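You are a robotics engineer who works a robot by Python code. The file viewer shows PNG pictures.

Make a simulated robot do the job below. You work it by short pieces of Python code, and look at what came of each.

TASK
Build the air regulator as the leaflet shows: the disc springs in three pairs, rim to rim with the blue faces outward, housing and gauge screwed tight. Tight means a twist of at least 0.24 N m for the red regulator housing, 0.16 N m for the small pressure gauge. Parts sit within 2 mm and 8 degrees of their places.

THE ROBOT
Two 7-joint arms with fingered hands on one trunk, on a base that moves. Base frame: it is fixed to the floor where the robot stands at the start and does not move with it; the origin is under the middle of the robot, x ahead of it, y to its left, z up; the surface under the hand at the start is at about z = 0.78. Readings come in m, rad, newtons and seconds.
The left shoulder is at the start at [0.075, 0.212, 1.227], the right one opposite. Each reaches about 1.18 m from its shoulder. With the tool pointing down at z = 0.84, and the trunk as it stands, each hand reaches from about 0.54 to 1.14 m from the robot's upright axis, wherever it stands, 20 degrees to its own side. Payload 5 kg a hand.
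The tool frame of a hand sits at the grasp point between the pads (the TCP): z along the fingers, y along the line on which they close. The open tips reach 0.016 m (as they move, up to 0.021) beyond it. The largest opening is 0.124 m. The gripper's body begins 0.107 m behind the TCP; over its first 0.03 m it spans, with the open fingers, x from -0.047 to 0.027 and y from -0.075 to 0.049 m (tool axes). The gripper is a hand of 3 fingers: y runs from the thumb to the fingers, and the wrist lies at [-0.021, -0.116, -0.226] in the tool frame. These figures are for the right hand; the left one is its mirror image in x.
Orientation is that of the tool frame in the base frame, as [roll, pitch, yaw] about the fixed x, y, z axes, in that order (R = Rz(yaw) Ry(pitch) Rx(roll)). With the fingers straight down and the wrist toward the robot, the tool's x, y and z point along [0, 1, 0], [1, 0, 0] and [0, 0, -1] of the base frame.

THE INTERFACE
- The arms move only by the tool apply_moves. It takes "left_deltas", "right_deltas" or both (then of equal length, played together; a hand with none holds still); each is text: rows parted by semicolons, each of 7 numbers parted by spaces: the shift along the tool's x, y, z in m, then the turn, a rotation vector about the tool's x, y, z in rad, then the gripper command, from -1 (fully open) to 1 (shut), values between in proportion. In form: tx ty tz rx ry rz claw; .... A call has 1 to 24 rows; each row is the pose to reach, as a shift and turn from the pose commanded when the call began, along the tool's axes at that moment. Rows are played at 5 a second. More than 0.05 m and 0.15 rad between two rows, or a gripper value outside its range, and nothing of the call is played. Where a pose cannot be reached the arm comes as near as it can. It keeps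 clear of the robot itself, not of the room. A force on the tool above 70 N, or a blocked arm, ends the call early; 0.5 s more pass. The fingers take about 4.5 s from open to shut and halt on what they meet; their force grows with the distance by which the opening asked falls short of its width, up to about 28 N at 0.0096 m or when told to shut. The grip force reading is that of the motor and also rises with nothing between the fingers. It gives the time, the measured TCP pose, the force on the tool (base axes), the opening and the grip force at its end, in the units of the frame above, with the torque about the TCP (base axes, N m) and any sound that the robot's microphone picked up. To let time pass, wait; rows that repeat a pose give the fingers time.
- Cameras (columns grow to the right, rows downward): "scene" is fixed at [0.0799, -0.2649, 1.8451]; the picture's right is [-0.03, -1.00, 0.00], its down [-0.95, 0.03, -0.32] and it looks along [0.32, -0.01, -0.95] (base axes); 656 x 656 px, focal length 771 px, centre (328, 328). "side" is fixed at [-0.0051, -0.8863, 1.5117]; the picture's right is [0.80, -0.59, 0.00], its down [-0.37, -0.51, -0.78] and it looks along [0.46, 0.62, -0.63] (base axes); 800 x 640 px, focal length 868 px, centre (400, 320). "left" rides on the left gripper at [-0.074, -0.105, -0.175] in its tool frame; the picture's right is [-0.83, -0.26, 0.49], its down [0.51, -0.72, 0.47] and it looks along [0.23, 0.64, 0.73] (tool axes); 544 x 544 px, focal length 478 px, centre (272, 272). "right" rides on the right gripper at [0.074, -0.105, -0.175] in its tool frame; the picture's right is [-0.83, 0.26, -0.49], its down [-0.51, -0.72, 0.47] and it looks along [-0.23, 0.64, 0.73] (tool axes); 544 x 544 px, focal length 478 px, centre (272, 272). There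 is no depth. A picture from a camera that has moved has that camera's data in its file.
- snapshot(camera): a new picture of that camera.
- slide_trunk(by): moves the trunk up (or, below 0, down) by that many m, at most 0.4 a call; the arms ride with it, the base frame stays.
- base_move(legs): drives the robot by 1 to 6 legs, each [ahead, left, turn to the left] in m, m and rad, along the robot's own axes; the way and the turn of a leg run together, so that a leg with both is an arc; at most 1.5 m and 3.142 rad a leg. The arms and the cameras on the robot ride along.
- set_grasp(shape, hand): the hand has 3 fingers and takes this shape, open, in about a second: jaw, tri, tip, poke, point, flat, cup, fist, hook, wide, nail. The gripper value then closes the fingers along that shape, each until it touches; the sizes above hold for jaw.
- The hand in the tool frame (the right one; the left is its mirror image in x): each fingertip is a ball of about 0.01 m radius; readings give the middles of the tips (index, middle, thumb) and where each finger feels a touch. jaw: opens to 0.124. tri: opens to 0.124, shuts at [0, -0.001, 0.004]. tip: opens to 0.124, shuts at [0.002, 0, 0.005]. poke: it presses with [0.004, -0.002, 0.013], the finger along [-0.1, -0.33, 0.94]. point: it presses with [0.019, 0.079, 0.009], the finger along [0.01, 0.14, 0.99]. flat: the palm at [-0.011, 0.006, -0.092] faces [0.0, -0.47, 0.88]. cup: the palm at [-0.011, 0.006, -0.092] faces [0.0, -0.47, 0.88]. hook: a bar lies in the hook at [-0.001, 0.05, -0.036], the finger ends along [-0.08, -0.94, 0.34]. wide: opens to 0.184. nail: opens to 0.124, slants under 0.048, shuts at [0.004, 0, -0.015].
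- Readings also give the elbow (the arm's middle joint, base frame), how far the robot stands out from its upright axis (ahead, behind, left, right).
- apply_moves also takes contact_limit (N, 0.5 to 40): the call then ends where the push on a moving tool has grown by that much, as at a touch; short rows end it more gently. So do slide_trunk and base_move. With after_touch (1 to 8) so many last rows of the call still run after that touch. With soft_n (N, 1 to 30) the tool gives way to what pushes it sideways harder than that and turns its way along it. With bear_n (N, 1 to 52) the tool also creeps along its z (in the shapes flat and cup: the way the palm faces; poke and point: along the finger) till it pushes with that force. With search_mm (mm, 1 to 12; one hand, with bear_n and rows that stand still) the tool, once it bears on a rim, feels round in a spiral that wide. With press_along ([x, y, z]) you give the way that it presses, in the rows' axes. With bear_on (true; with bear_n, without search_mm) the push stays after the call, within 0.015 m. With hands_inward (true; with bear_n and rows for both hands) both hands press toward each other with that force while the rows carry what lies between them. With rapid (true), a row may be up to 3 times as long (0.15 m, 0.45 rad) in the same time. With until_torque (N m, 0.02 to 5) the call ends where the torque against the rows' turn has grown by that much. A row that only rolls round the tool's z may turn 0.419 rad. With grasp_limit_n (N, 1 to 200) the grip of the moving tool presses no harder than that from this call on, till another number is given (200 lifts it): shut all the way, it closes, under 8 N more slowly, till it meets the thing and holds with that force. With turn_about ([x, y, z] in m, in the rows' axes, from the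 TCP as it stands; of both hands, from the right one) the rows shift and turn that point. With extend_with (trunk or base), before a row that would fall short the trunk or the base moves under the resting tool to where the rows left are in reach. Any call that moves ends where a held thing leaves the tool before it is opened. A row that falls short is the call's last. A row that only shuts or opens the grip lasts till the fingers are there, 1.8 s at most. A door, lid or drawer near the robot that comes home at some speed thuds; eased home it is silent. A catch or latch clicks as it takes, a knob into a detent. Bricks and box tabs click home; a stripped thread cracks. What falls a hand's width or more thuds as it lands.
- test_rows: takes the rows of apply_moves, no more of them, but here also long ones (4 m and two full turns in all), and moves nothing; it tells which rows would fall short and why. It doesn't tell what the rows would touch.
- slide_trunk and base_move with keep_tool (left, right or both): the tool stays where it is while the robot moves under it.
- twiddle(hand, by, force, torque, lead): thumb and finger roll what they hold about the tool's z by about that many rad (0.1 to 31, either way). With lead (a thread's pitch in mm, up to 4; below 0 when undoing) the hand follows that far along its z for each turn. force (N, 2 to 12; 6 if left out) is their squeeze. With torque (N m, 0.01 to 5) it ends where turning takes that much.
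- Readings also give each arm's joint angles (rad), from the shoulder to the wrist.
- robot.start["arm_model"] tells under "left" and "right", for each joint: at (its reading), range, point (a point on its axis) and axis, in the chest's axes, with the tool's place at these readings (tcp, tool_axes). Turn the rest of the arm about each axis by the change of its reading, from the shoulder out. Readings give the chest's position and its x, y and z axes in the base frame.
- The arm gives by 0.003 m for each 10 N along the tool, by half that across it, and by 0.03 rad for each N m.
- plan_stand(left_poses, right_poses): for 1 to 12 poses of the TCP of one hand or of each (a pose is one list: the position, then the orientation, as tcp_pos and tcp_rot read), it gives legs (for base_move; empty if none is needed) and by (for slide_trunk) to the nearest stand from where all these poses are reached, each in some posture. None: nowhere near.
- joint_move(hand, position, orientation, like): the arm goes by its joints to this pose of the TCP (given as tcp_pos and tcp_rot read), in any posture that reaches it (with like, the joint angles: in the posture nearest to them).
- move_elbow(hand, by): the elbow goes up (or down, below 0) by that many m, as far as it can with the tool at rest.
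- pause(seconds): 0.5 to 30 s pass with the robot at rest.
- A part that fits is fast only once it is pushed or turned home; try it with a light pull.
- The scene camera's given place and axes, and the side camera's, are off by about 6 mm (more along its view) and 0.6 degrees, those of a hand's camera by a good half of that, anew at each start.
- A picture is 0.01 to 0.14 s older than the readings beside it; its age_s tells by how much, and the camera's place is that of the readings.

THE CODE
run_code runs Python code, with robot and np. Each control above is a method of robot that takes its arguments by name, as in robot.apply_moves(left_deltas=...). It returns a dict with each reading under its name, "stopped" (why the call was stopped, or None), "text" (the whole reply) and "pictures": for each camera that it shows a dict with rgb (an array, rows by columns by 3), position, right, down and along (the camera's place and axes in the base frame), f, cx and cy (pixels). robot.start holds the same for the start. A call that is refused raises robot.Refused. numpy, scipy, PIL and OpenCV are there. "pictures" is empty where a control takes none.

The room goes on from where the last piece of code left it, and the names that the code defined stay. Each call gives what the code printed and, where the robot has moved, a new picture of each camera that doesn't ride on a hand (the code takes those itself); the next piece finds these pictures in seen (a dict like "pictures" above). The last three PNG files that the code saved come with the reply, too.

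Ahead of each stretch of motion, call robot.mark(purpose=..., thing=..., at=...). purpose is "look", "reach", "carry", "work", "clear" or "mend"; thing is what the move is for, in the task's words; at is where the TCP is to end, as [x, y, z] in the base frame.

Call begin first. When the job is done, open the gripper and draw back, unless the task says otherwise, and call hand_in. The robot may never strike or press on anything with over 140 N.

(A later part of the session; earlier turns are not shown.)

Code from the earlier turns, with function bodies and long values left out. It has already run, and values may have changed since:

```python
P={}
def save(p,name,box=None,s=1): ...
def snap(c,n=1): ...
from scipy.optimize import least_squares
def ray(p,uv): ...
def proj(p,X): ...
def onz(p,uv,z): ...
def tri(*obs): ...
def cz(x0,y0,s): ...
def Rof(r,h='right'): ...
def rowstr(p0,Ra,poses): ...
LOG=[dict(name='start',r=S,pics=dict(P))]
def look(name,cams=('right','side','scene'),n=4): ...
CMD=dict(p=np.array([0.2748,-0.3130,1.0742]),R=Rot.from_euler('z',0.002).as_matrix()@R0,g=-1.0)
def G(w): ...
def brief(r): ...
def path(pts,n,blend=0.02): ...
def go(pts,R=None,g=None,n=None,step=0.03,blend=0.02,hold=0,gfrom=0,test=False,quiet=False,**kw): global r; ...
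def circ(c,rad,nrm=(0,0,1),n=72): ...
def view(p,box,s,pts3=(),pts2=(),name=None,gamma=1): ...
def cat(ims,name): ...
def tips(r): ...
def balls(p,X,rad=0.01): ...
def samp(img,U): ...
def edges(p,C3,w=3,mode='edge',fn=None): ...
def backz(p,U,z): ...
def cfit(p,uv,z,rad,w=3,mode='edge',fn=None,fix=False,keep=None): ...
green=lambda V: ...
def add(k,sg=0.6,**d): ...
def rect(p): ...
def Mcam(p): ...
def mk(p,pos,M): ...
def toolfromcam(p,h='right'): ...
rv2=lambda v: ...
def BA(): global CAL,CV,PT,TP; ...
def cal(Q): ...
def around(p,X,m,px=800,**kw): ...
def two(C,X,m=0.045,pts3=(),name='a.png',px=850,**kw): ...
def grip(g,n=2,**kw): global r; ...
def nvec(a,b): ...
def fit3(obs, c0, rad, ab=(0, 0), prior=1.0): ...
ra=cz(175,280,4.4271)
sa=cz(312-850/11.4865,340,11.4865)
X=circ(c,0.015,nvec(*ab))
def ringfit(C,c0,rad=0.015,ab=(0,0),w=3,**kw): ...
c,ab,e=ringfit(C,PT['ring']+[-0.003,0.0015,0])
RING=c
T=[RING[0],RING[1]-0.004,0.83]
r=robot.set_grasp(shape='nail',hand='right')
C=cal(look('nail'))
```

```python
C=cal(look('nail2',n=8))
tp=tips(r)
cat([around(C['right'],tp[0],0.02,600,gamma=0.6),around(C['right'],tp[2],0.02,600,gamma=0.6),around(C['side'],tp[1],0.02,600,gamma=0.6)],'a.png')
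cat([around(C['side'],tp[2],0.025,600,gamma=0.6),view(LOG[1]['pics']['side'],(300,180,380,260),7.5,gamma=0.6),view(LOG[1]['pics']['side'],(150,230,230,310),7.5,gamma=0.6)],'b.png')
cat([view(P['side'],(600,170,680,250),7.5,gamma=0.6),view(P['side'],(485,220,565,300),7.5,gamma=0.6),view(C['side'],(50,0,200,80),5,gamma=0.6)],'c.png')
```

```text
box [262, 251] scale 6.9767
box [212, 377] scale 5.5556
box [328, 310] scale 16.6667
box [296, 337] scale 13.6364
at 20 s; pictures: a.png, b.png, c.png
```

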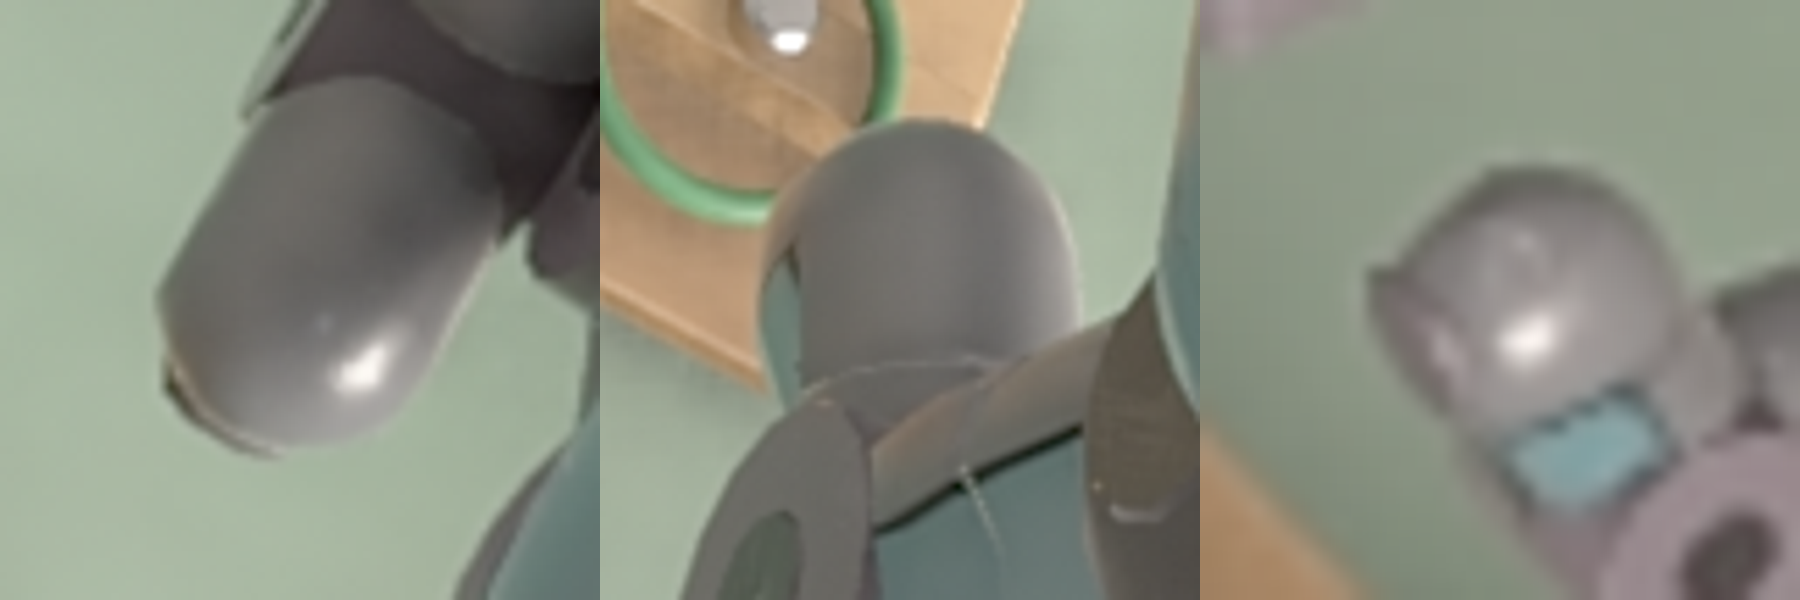

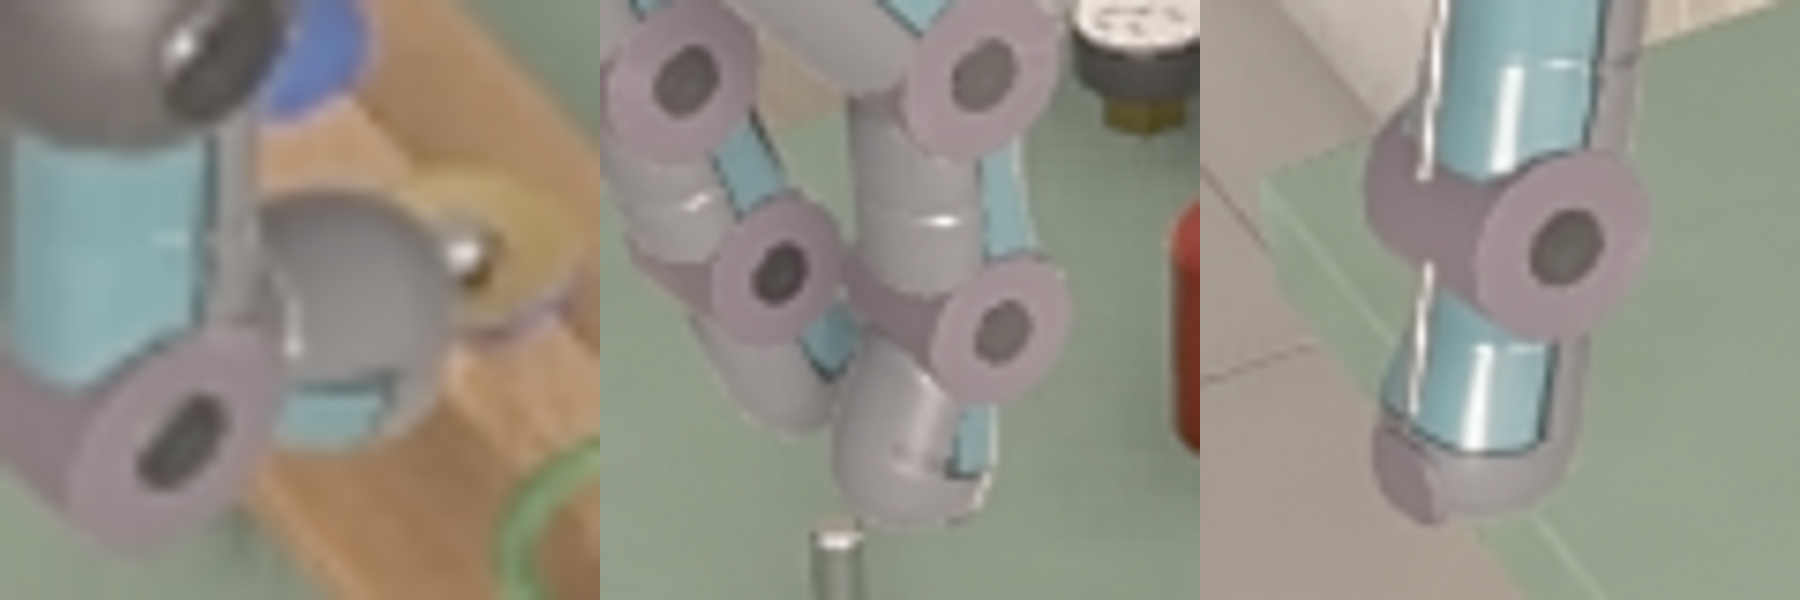

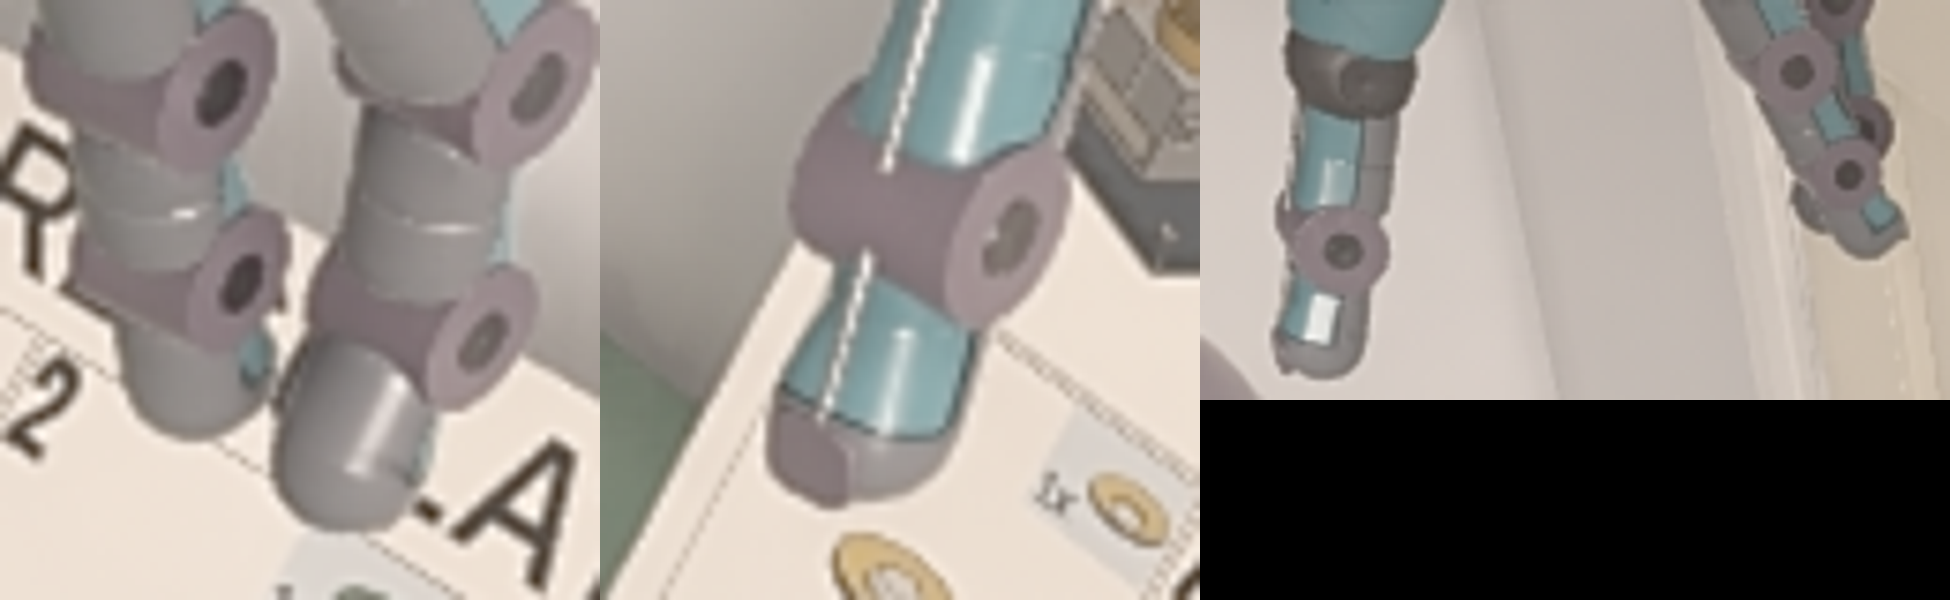

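```python
t,R=C['right']['tool'];t=(t+np.array(r['right_tcp_pos']))/2
X,e=tri((C['right'],(301.4,316.5)),(C['side'],(368.6,347.2)));print(R.T@(X-t),e)
def onplane(p,uv,X0,n):
    o,d=ray(p,uv);return o+d*((X0-o)@n)/(d@n)
# thumb ball centre
X,e=tri((C['right'],(212+322/5.5556,377+278/5.5556)),(C['side'],(296+322/13.636,337+320/13.636)));print('thumb',R.T@(X-t),e, 'radius',160/5.5556/478*np.linalg.norm(X-C['right']['position'])*0.95,130/13.636/868*np.linalg.norm(X-C['side']['position']))
for uv in [(293.4,311),(262+295/6.9767,251+312/6.9767)]:
    print(R.T@(onplane(C['right'],uv,t+R@[0.0025,0,0],R[:,0])-t))
print('index radius',137/6.9767/478*np.linalg.norm(tp[0]-C['right']['position']))
```

```text
[-0.0032  0.0294 -0.0036] [array([ 0.7, -1.5]), array([-0.4,  0.5])]
thumb [ 0.0019 -0.0343 -0.0141] [array([-1.1,  2. ]), array([ 0.6, -0.5])] radius 0.010880757653693587 0.011038523240511185
[ 0.0025  0.0273 -0.0054]
[ 0.0025  0.0327 -0.0127]
index radius 0.009172496659597905
at 20 s; pictures: none, as the robot has not moved
```

```python
def meas(C=None):
    p=np.array(r['right_tcp_pos'])
    cam=C['right']['tool'][0] if C is not None else toolfromcam(snap('right'))[0]
    return (p+cam)/2
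CMD['p']=np.array([0.4045,-0.2371,0.8300])
T=np.array([RING[0]+0.001,RING[1]-0.0028,0.7828])
robot.mark(purpose='reach',thing='green O-ring',at=T.tolist())
go([T+[0,0,0.025],T],g=G(0.039),n=10,contact_limit=2)
C=cal(look('atring2'));print(C['right']['tool'][0])
two(C,RING,pts3=[circ(RING,0.015),tips(r)],gamma=0.7)
```

```text
clock: 22.1
right_tcp_pos: [0.4063, -0.235, 0.7818]
right_tcp_rot: [3.139, 0.0, 1.573]
right_ft_force: [0.3, 0.2, 0.0]
right_moment: [-0.01, 0.02, 0.02]
right_gripper_width: 0.0403
right_gripper_force: 0.0
right_shape: nail
right_fingertips: [[0.0049, 0.0295, -0.0147], [-0.0128, -0.0037, -0.0565], [0.0032, -0.0315, -0.0169]]
right_joint angles: [-0.611, 2.012, 0.45, 2.051, 0.508, -0.623, 1.559]
right_elbow: [0.0474, -0.4862, 1.2957]
right joints allow a turn about the tool's z of: [2.094, -6.283]
chest position: [-0.1808, 0.1492, 1.2367]
cmd [ 0.4061 -0.2356  0.7828] meas-cmd [ 0.0002  0.0006 -0.001 ]
[ 0.4072 -0.2357  0.7823]
box [182, 251] scale 4.0094
box [309, 341] scale 11.4865
at 22 s; pictures: scene, side, a.png
```

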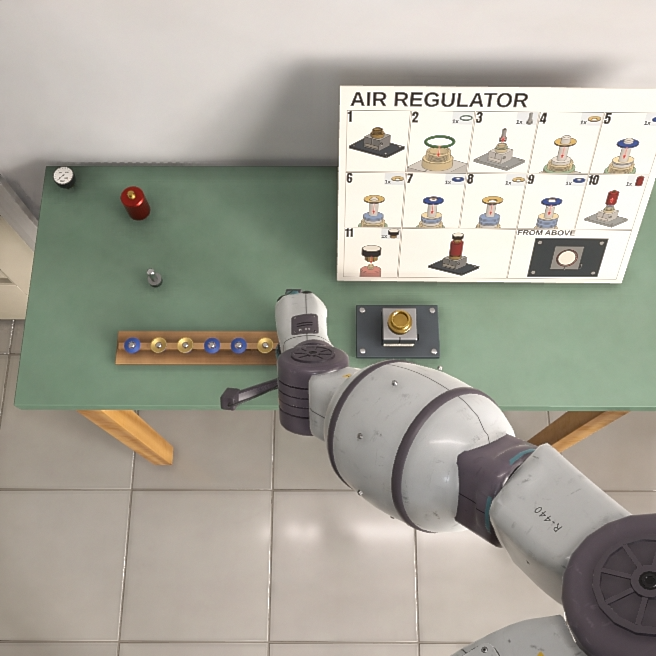

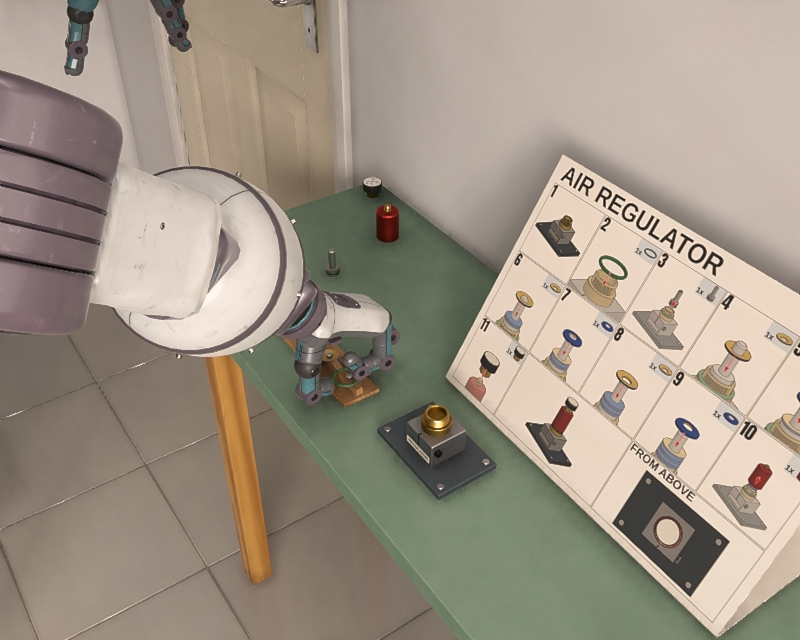

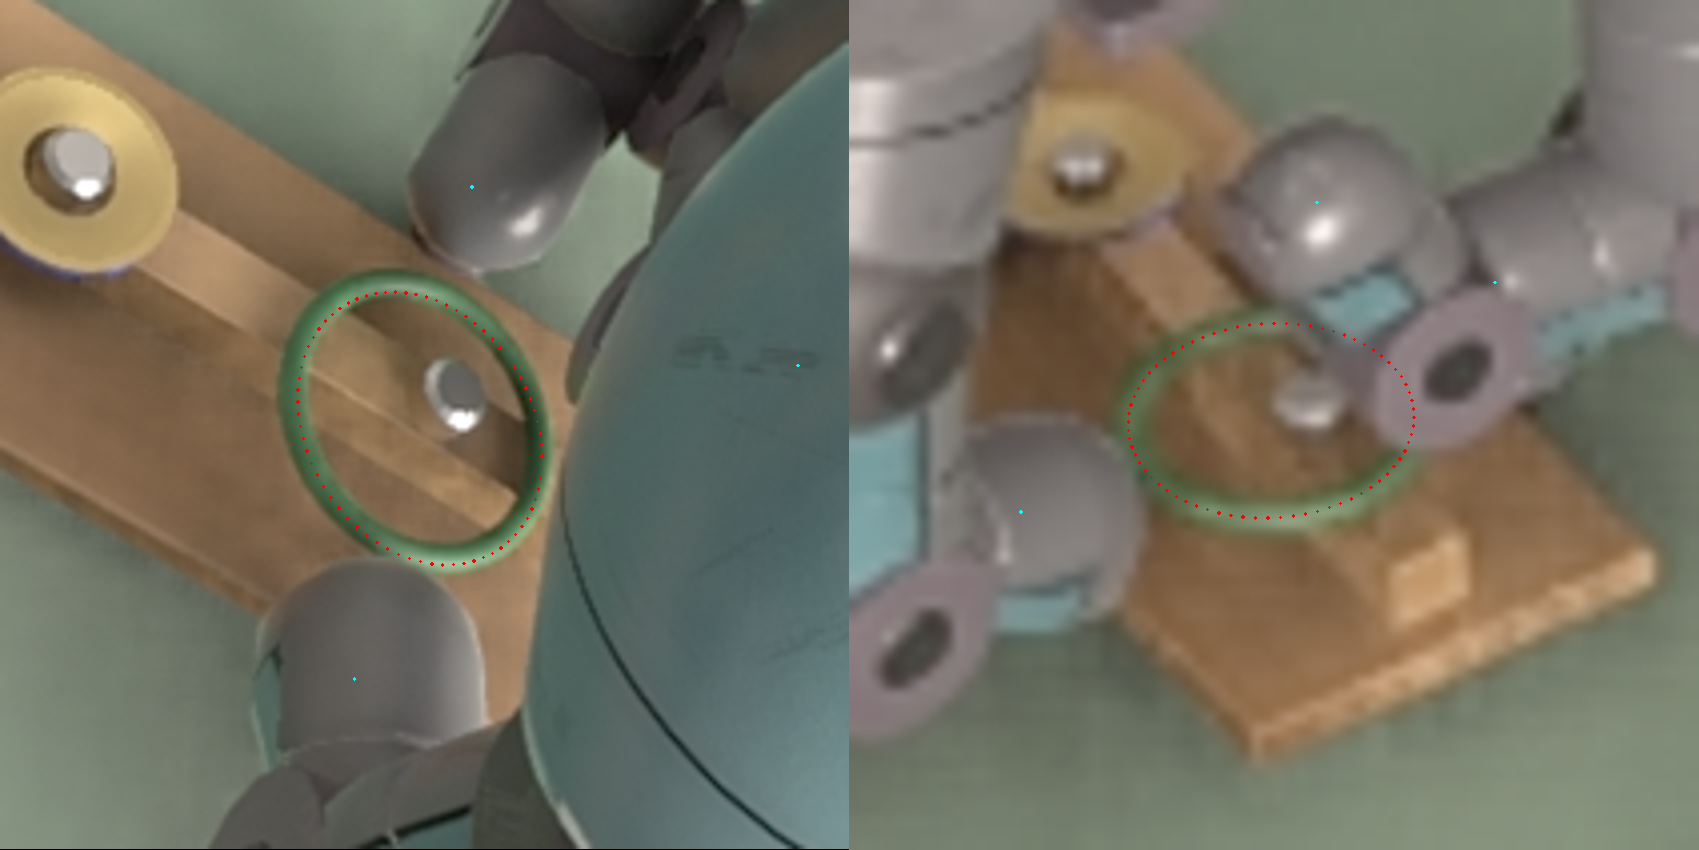

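```python
grip(1,2,grasp_limit_n=4)
C=cal(look('ringgrip2'));print(C['right']['tool'][0])
c,ab,e=ringfit(C,RING);print(c,np.degrees(ab),e)
two(C,RING,pts3=[circ(c,0.015,nvec(*ab)),tips(r)],gamma=0.7)
```

```text
clock: 23.6
right_tcp_pos: [0.4064, -0.2365, 0.7828]
right_tcp_rot: [3.139, 0.0, 1.573]
right_ft_force: [-0.4, 0.6, 0.5]
right_mean force: [0.12, -0.09, 0.43]
right_moment: [0.02, -0.04, -0.01]
right_gripper_width: 0.0264
right_gripper_force: 4.1
right_shape: nail
right_fingertips: [[0.0058, 0.0217, -0.0145], [-0.0133, -0.0038, -0.065], [0.0029, -0.0257, -0.017]]
right_touch: [[0.004, 0.0147, -0.0167], -, [0.0041, -0.0177, -0.008]]
right_joint angles: [-0.611, 2.011, 0.45, 2.051, 0.508, -0.623, 1.559]
right_elbow: [0.0474, -0.4862, 1.2957]
right joints allow a turn about the tool's z of: [2.094, -6.283]
chest position: [-0.1811, 0.1492, 1.2367]
[ 0.4061 -0.2362  0.7834]
[ 0.4036 -0.2323  0.7956] [-17.3452   3.194 ] 0.28382179557799647
box [180, 249] scale 4.0094
box [309, 341] scale 11.4865
at 24 s; pictures: scene, side, a.png
```

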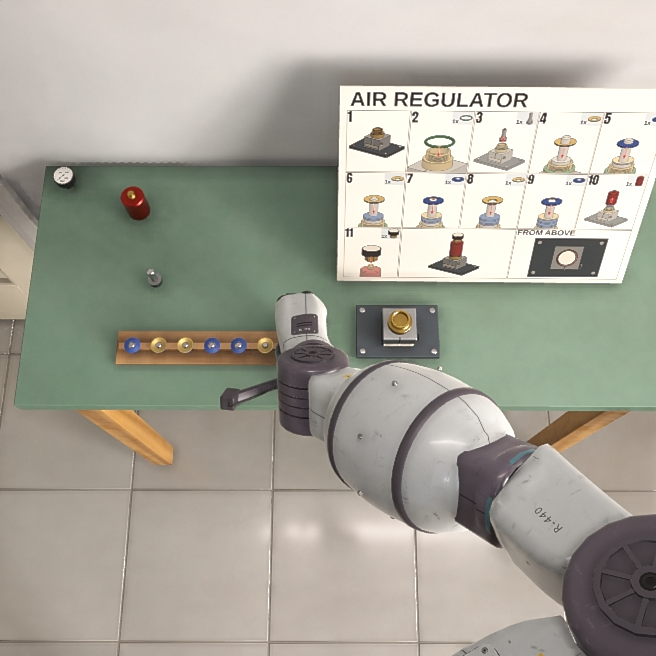

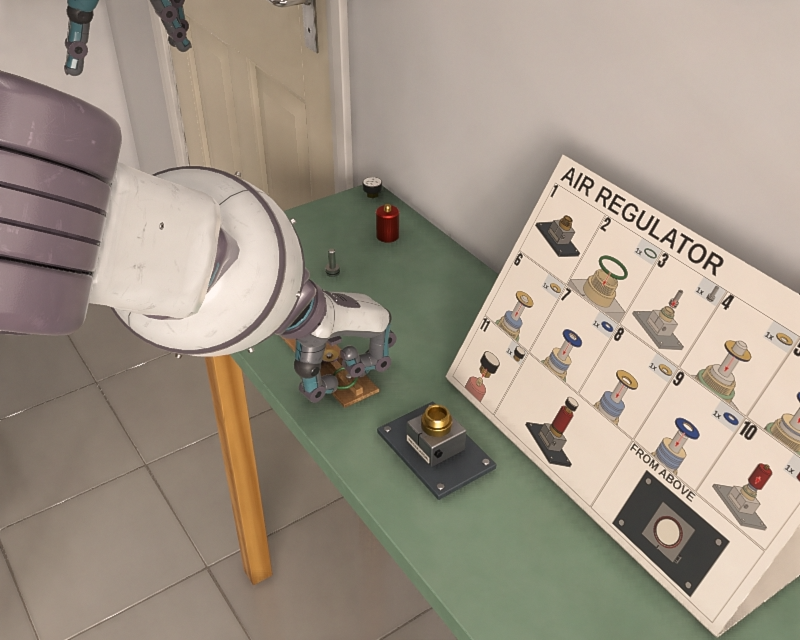

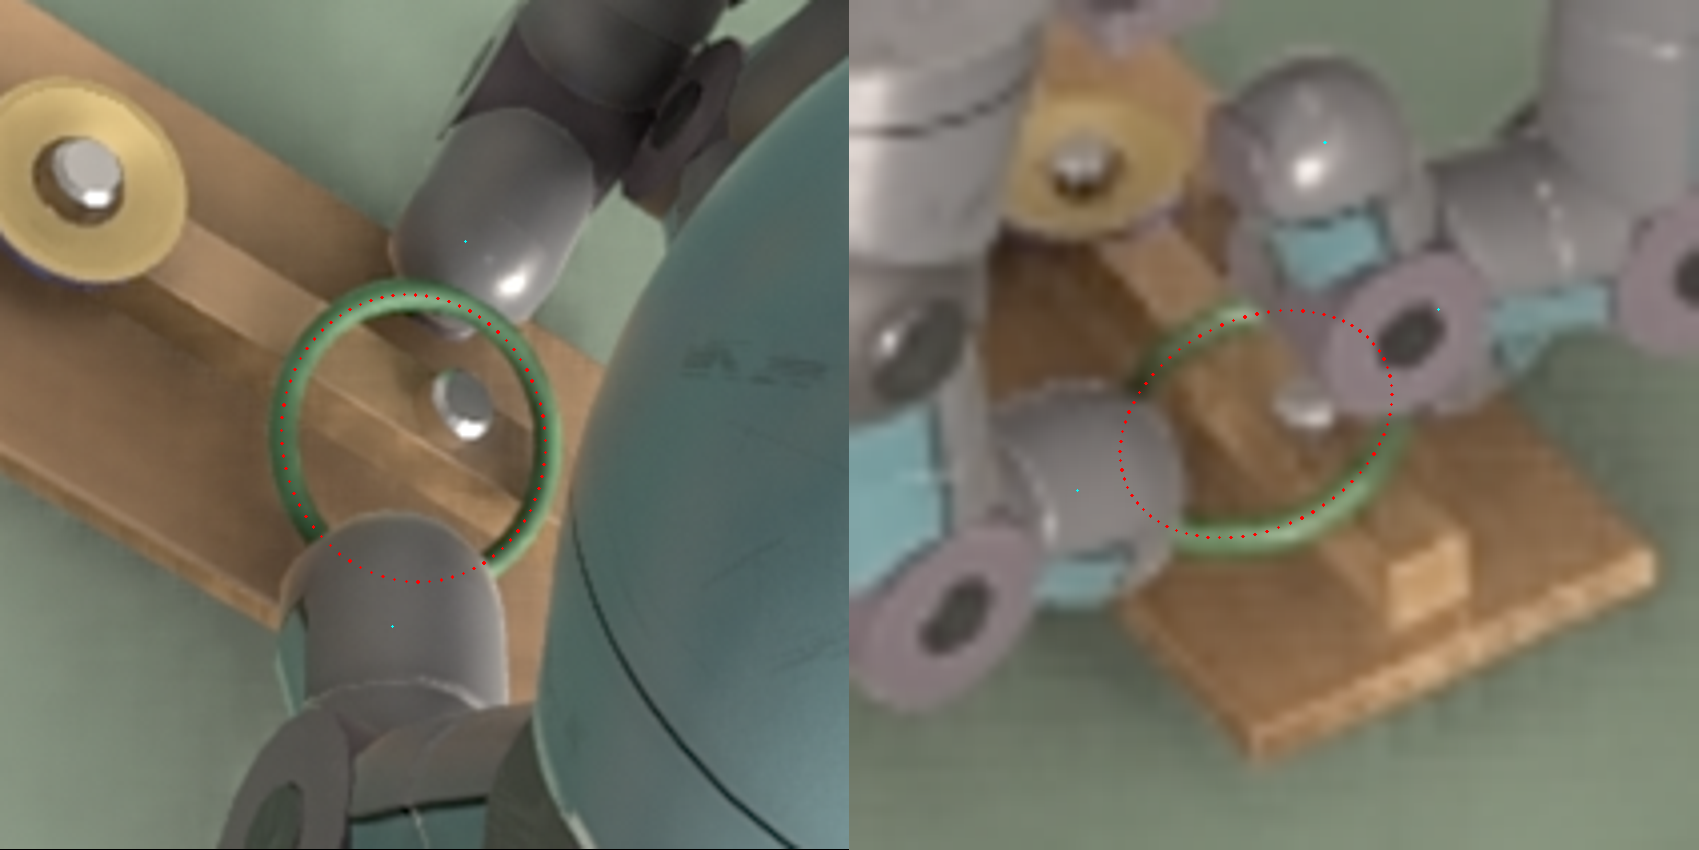

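```python
def intool(C,c,ab):
    t,R=C['right']['tool'];return R.T@(c-t),R.T@nvec(*ab)
held=intool(C,c,ab);print(held)
robot.mark(purpose='carry',thing='green O-ring',at=[0.428,-0.382,0.84])
go([CMD['p']+[0,0,0.05]],n=9)
C=cal(look('ringlift2',n=2));t,R=C['right']['tool'];print(t)
c,ab,e=ringfit(C,t+R@held[0],ab=ab);print(c,np.degrees(ab),e,intool(C,c,ab))
two(C,c,pts3=[circ(c,0.015,nvec(*ab)),tips(r)],gamma=0.7)
```

```text
(array([ 0.0039, -0.0025, -0.0122]), array([ 0.0534, -0.2945, -0.9542]))
STOPPED stopped in row 2 (right hand): the held thing left the tool; the commanded pose is now the measured one
clock: 24.2
right_tcp_pos: [0.4055, -0.236, 0.7846]
right_tcp_rot: [3.139, 0.0, 1.573]
right_ft_force: [-0.3, 0.4, -0.5]
right_moment: [0.0, 0.01, -0.01]
right_gripper_width: 0.0183
right_gripper_force: 0.1
right_shape: nail
right_fingertips: [[0.0054, 0.0167, -0.0142], [-0.0131, -0.0053, -0.0575], [0.0027, -0.0219, -0.0171]]
right_joint angles: [-0.606, 2.011, 0.449, 2.054, 0.513, -0.623, 1.555]
right_elbow: [0.0466, -0.4905, 1.2998]
right joints allow a turn about the tool's z of: [2.094, -6.283]
chest position: [-0.1811, 0.1492, 1.2367]
stopped in row 2 (right hand): the held thing left the tool; the commanded pose is now the measured one
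cmd [ 0.4061 -0.2356  0.8328] meas-cmd [-0.0006 -0.0004 -0.0482]
[ 0.4053 -0.2351  0.784 ]
[ 0.4012 -0.2319  0.7955] [-40.572   -0.8583] 0.30660109566526955 (array([ 0.0031, -0.0041, -0.0115]), array([-0.0121, -0.6487, -0.7609]))
box [178, 256] scale 4.0094
box [306, 341] scale 11.4865
at 25 s; pictures: scene, side, a.png
```

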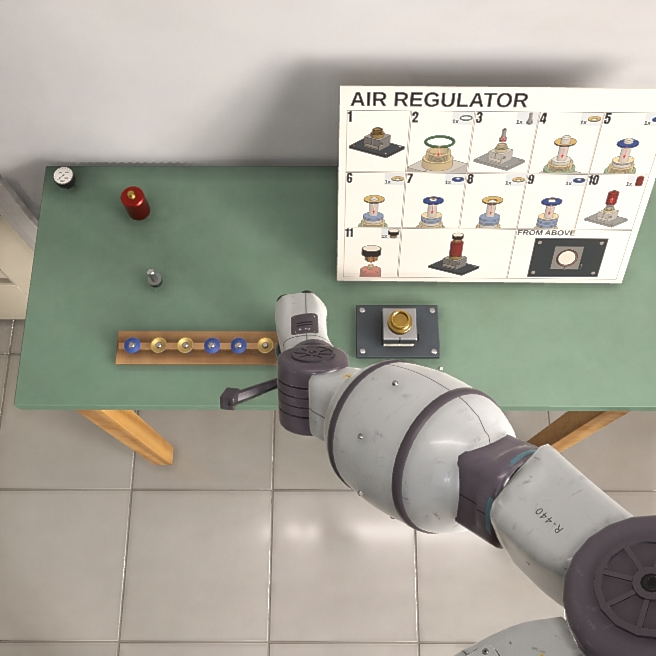

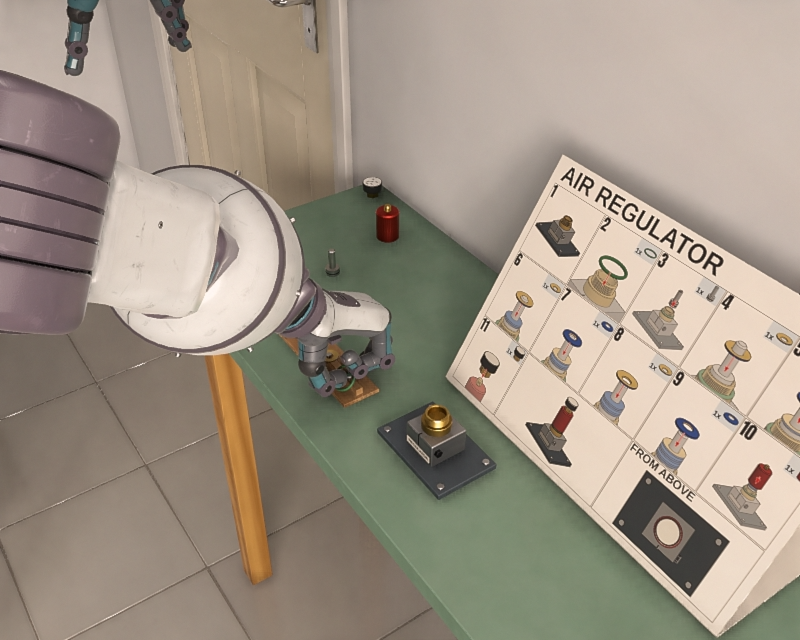

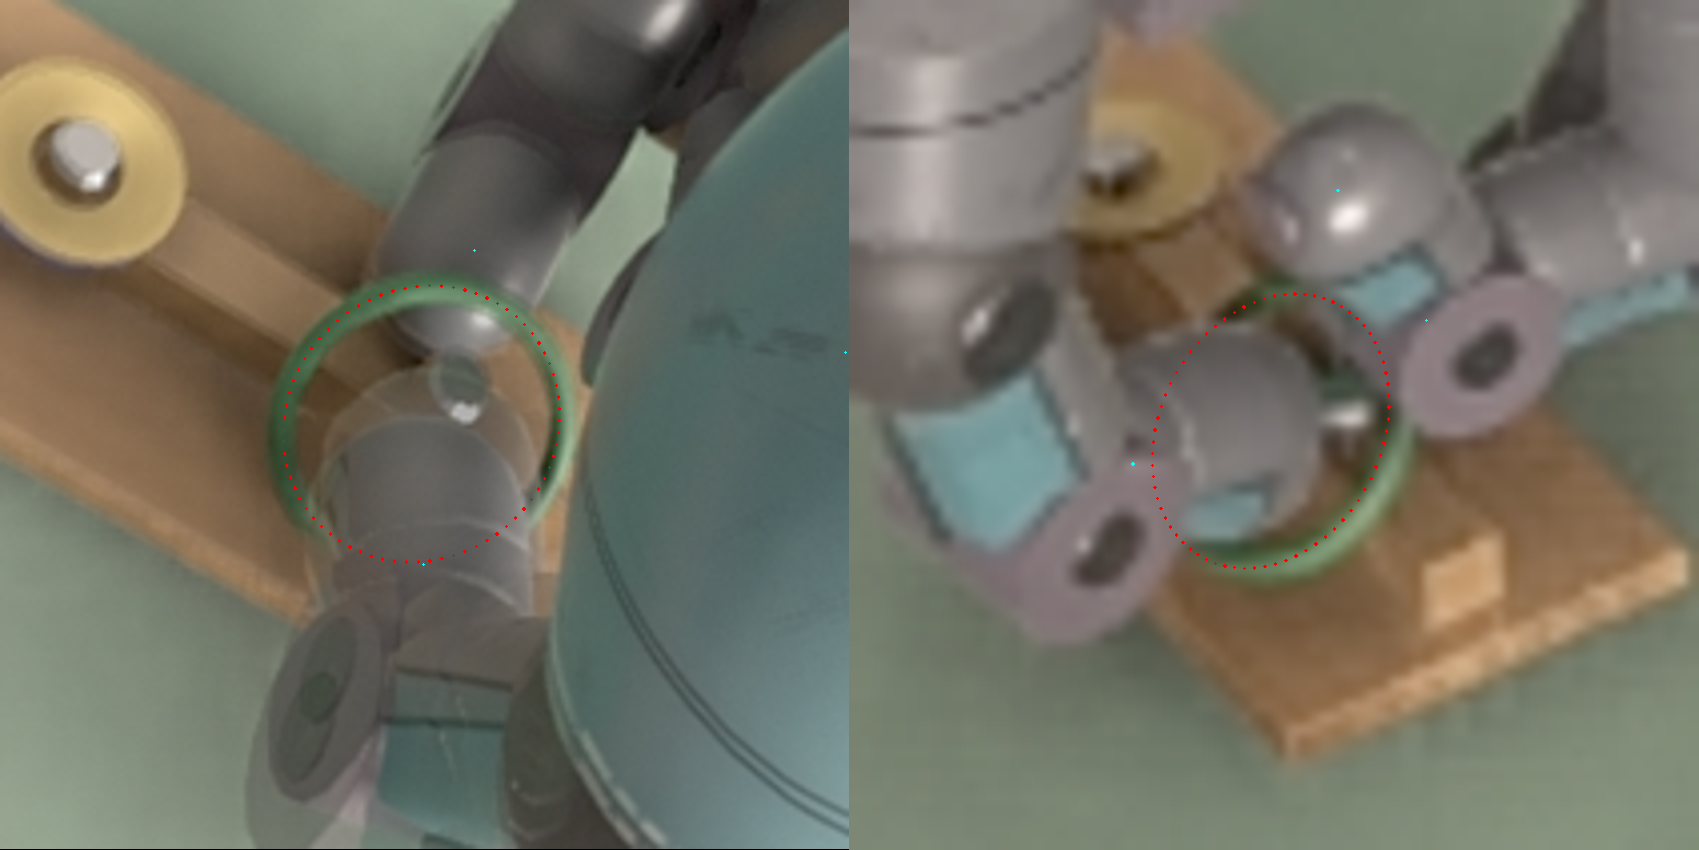

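```python
CMD['p']=np.array([0.4055,-0.2356,0.7843])
robot.mark(purpose='mend',thing='green O-ring',at=CMD['p'].tolist())
grip(G(0.042),2)
C=cal(look('ringopen2',n=3));t,R=C['right']['tool'];print(t)
two(C,RING,pts3=[circ(RING,0.015),tips(r)],gamma=0.7)
```

```text
clock: 26.2
right_tcp_pos: [0.4056, -0.2361, 0.7845]
right_tcp_rot: [3.139, 0.0, 1.573]
right_ft_force: [0.7, -0.1, -0.1]
right_mean force: [-0.16, -0.16, 0.16]
right_moment: [-0.05, 0.01, 0.0]
right_gripper_width: 0.0416
right_gripper_force: 0.0
right_shape: nail
right_fingertips: [[0.0034, 0.0305, -0.0142], [-0.0128, -0.0036, -0.0559], [0.0029, -0.0319, -0.0164]]
right_joint angles: [-0.606, 2.011, 0.449, 2.053, 0.513, -0.623, 1.555]
right_elbow: [0.0466, -0.4905, 1.2998]
right joints allow a turn about the tool's z of: [2.094, -6.283]
chest position: [-0.181, 0.1492, 1.2367]
[ 0.4054 -0.2351  0.7841]
box [183, 250] scale 4.0476
box [309, 341] scale 11.4865
at 26 s; pictures: scene, side, a.png
```

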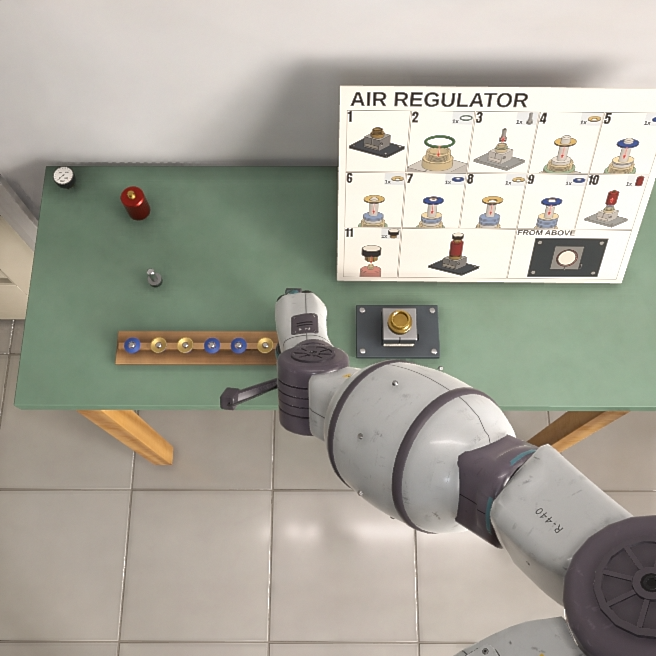

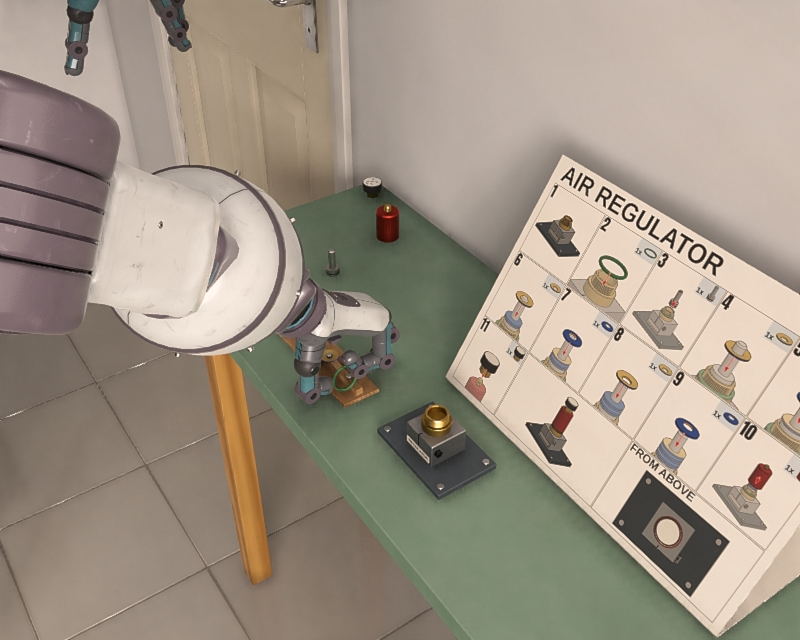

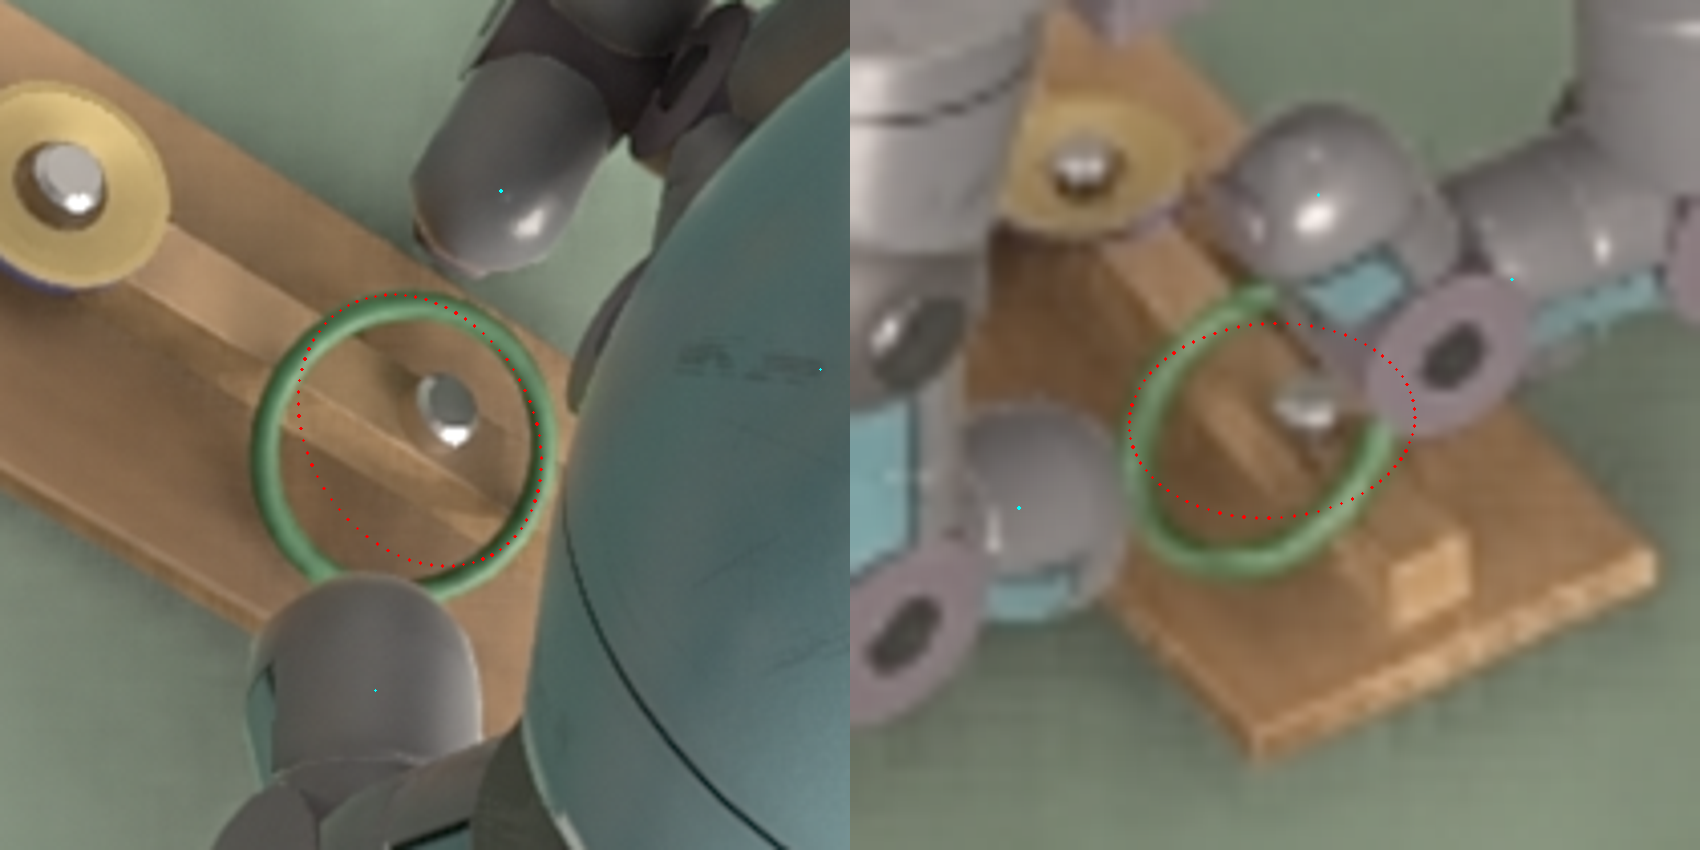

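```python
c,ab,e=ringfit(C,[0.4025,-0.2322,0.795],ab=(-0.52,0));print(c,np.degrees(ab),e);X=circ(c,0.015,nvec(*ab));print(X[X[:,2].argmin()],X[X[:,2].argmax()])
ra=cz(183,250,4.0476);sa=cz(309-850/11.4865,341,11.4865)
for nm,uv,z in [('rail near edge',ra(215,335),0.794),('rail near',ra(440,475),0.794),('rail far',ra(260,290),0.794),('tray near',ra(130,535),0.786),('tray far',ra(300,168),0.786)]: print(nm,onz(C['right'],uv,z))
view(C['right'],(120,200,420,544),4,[X],name='a.png',gamma=0.6)
view(C['side'],(285,310,405,420),10,[X],name='b.png',gamma=0.6)
L=[e for e in LOG if e['name']=='ringgrip2'][0]
view(L['pics']['side'],(285,310,405,420),10,name='c.png',gamma=0.6)
```

```text
[ 0.4031 -0.232   0.7939] [-32.996   5.656] 0.42862757541581564
[ 0.3906 -0.2307  0.7856] [ 0.4156 -0.2333  0.8021]
rail near edge [ 0.4033 -0.2083  0.794 ]
rail near [ 0.4019 -0.2369  0.794 ]
rail far [ 0.4109 -0.2111  0.794 ]
tray near [ 0.3833 -0.2097  0.786 ]
tray far [ 0.434 -0.213  0.786]
at 26 s; pictures: a.png, b.png, c.png
```

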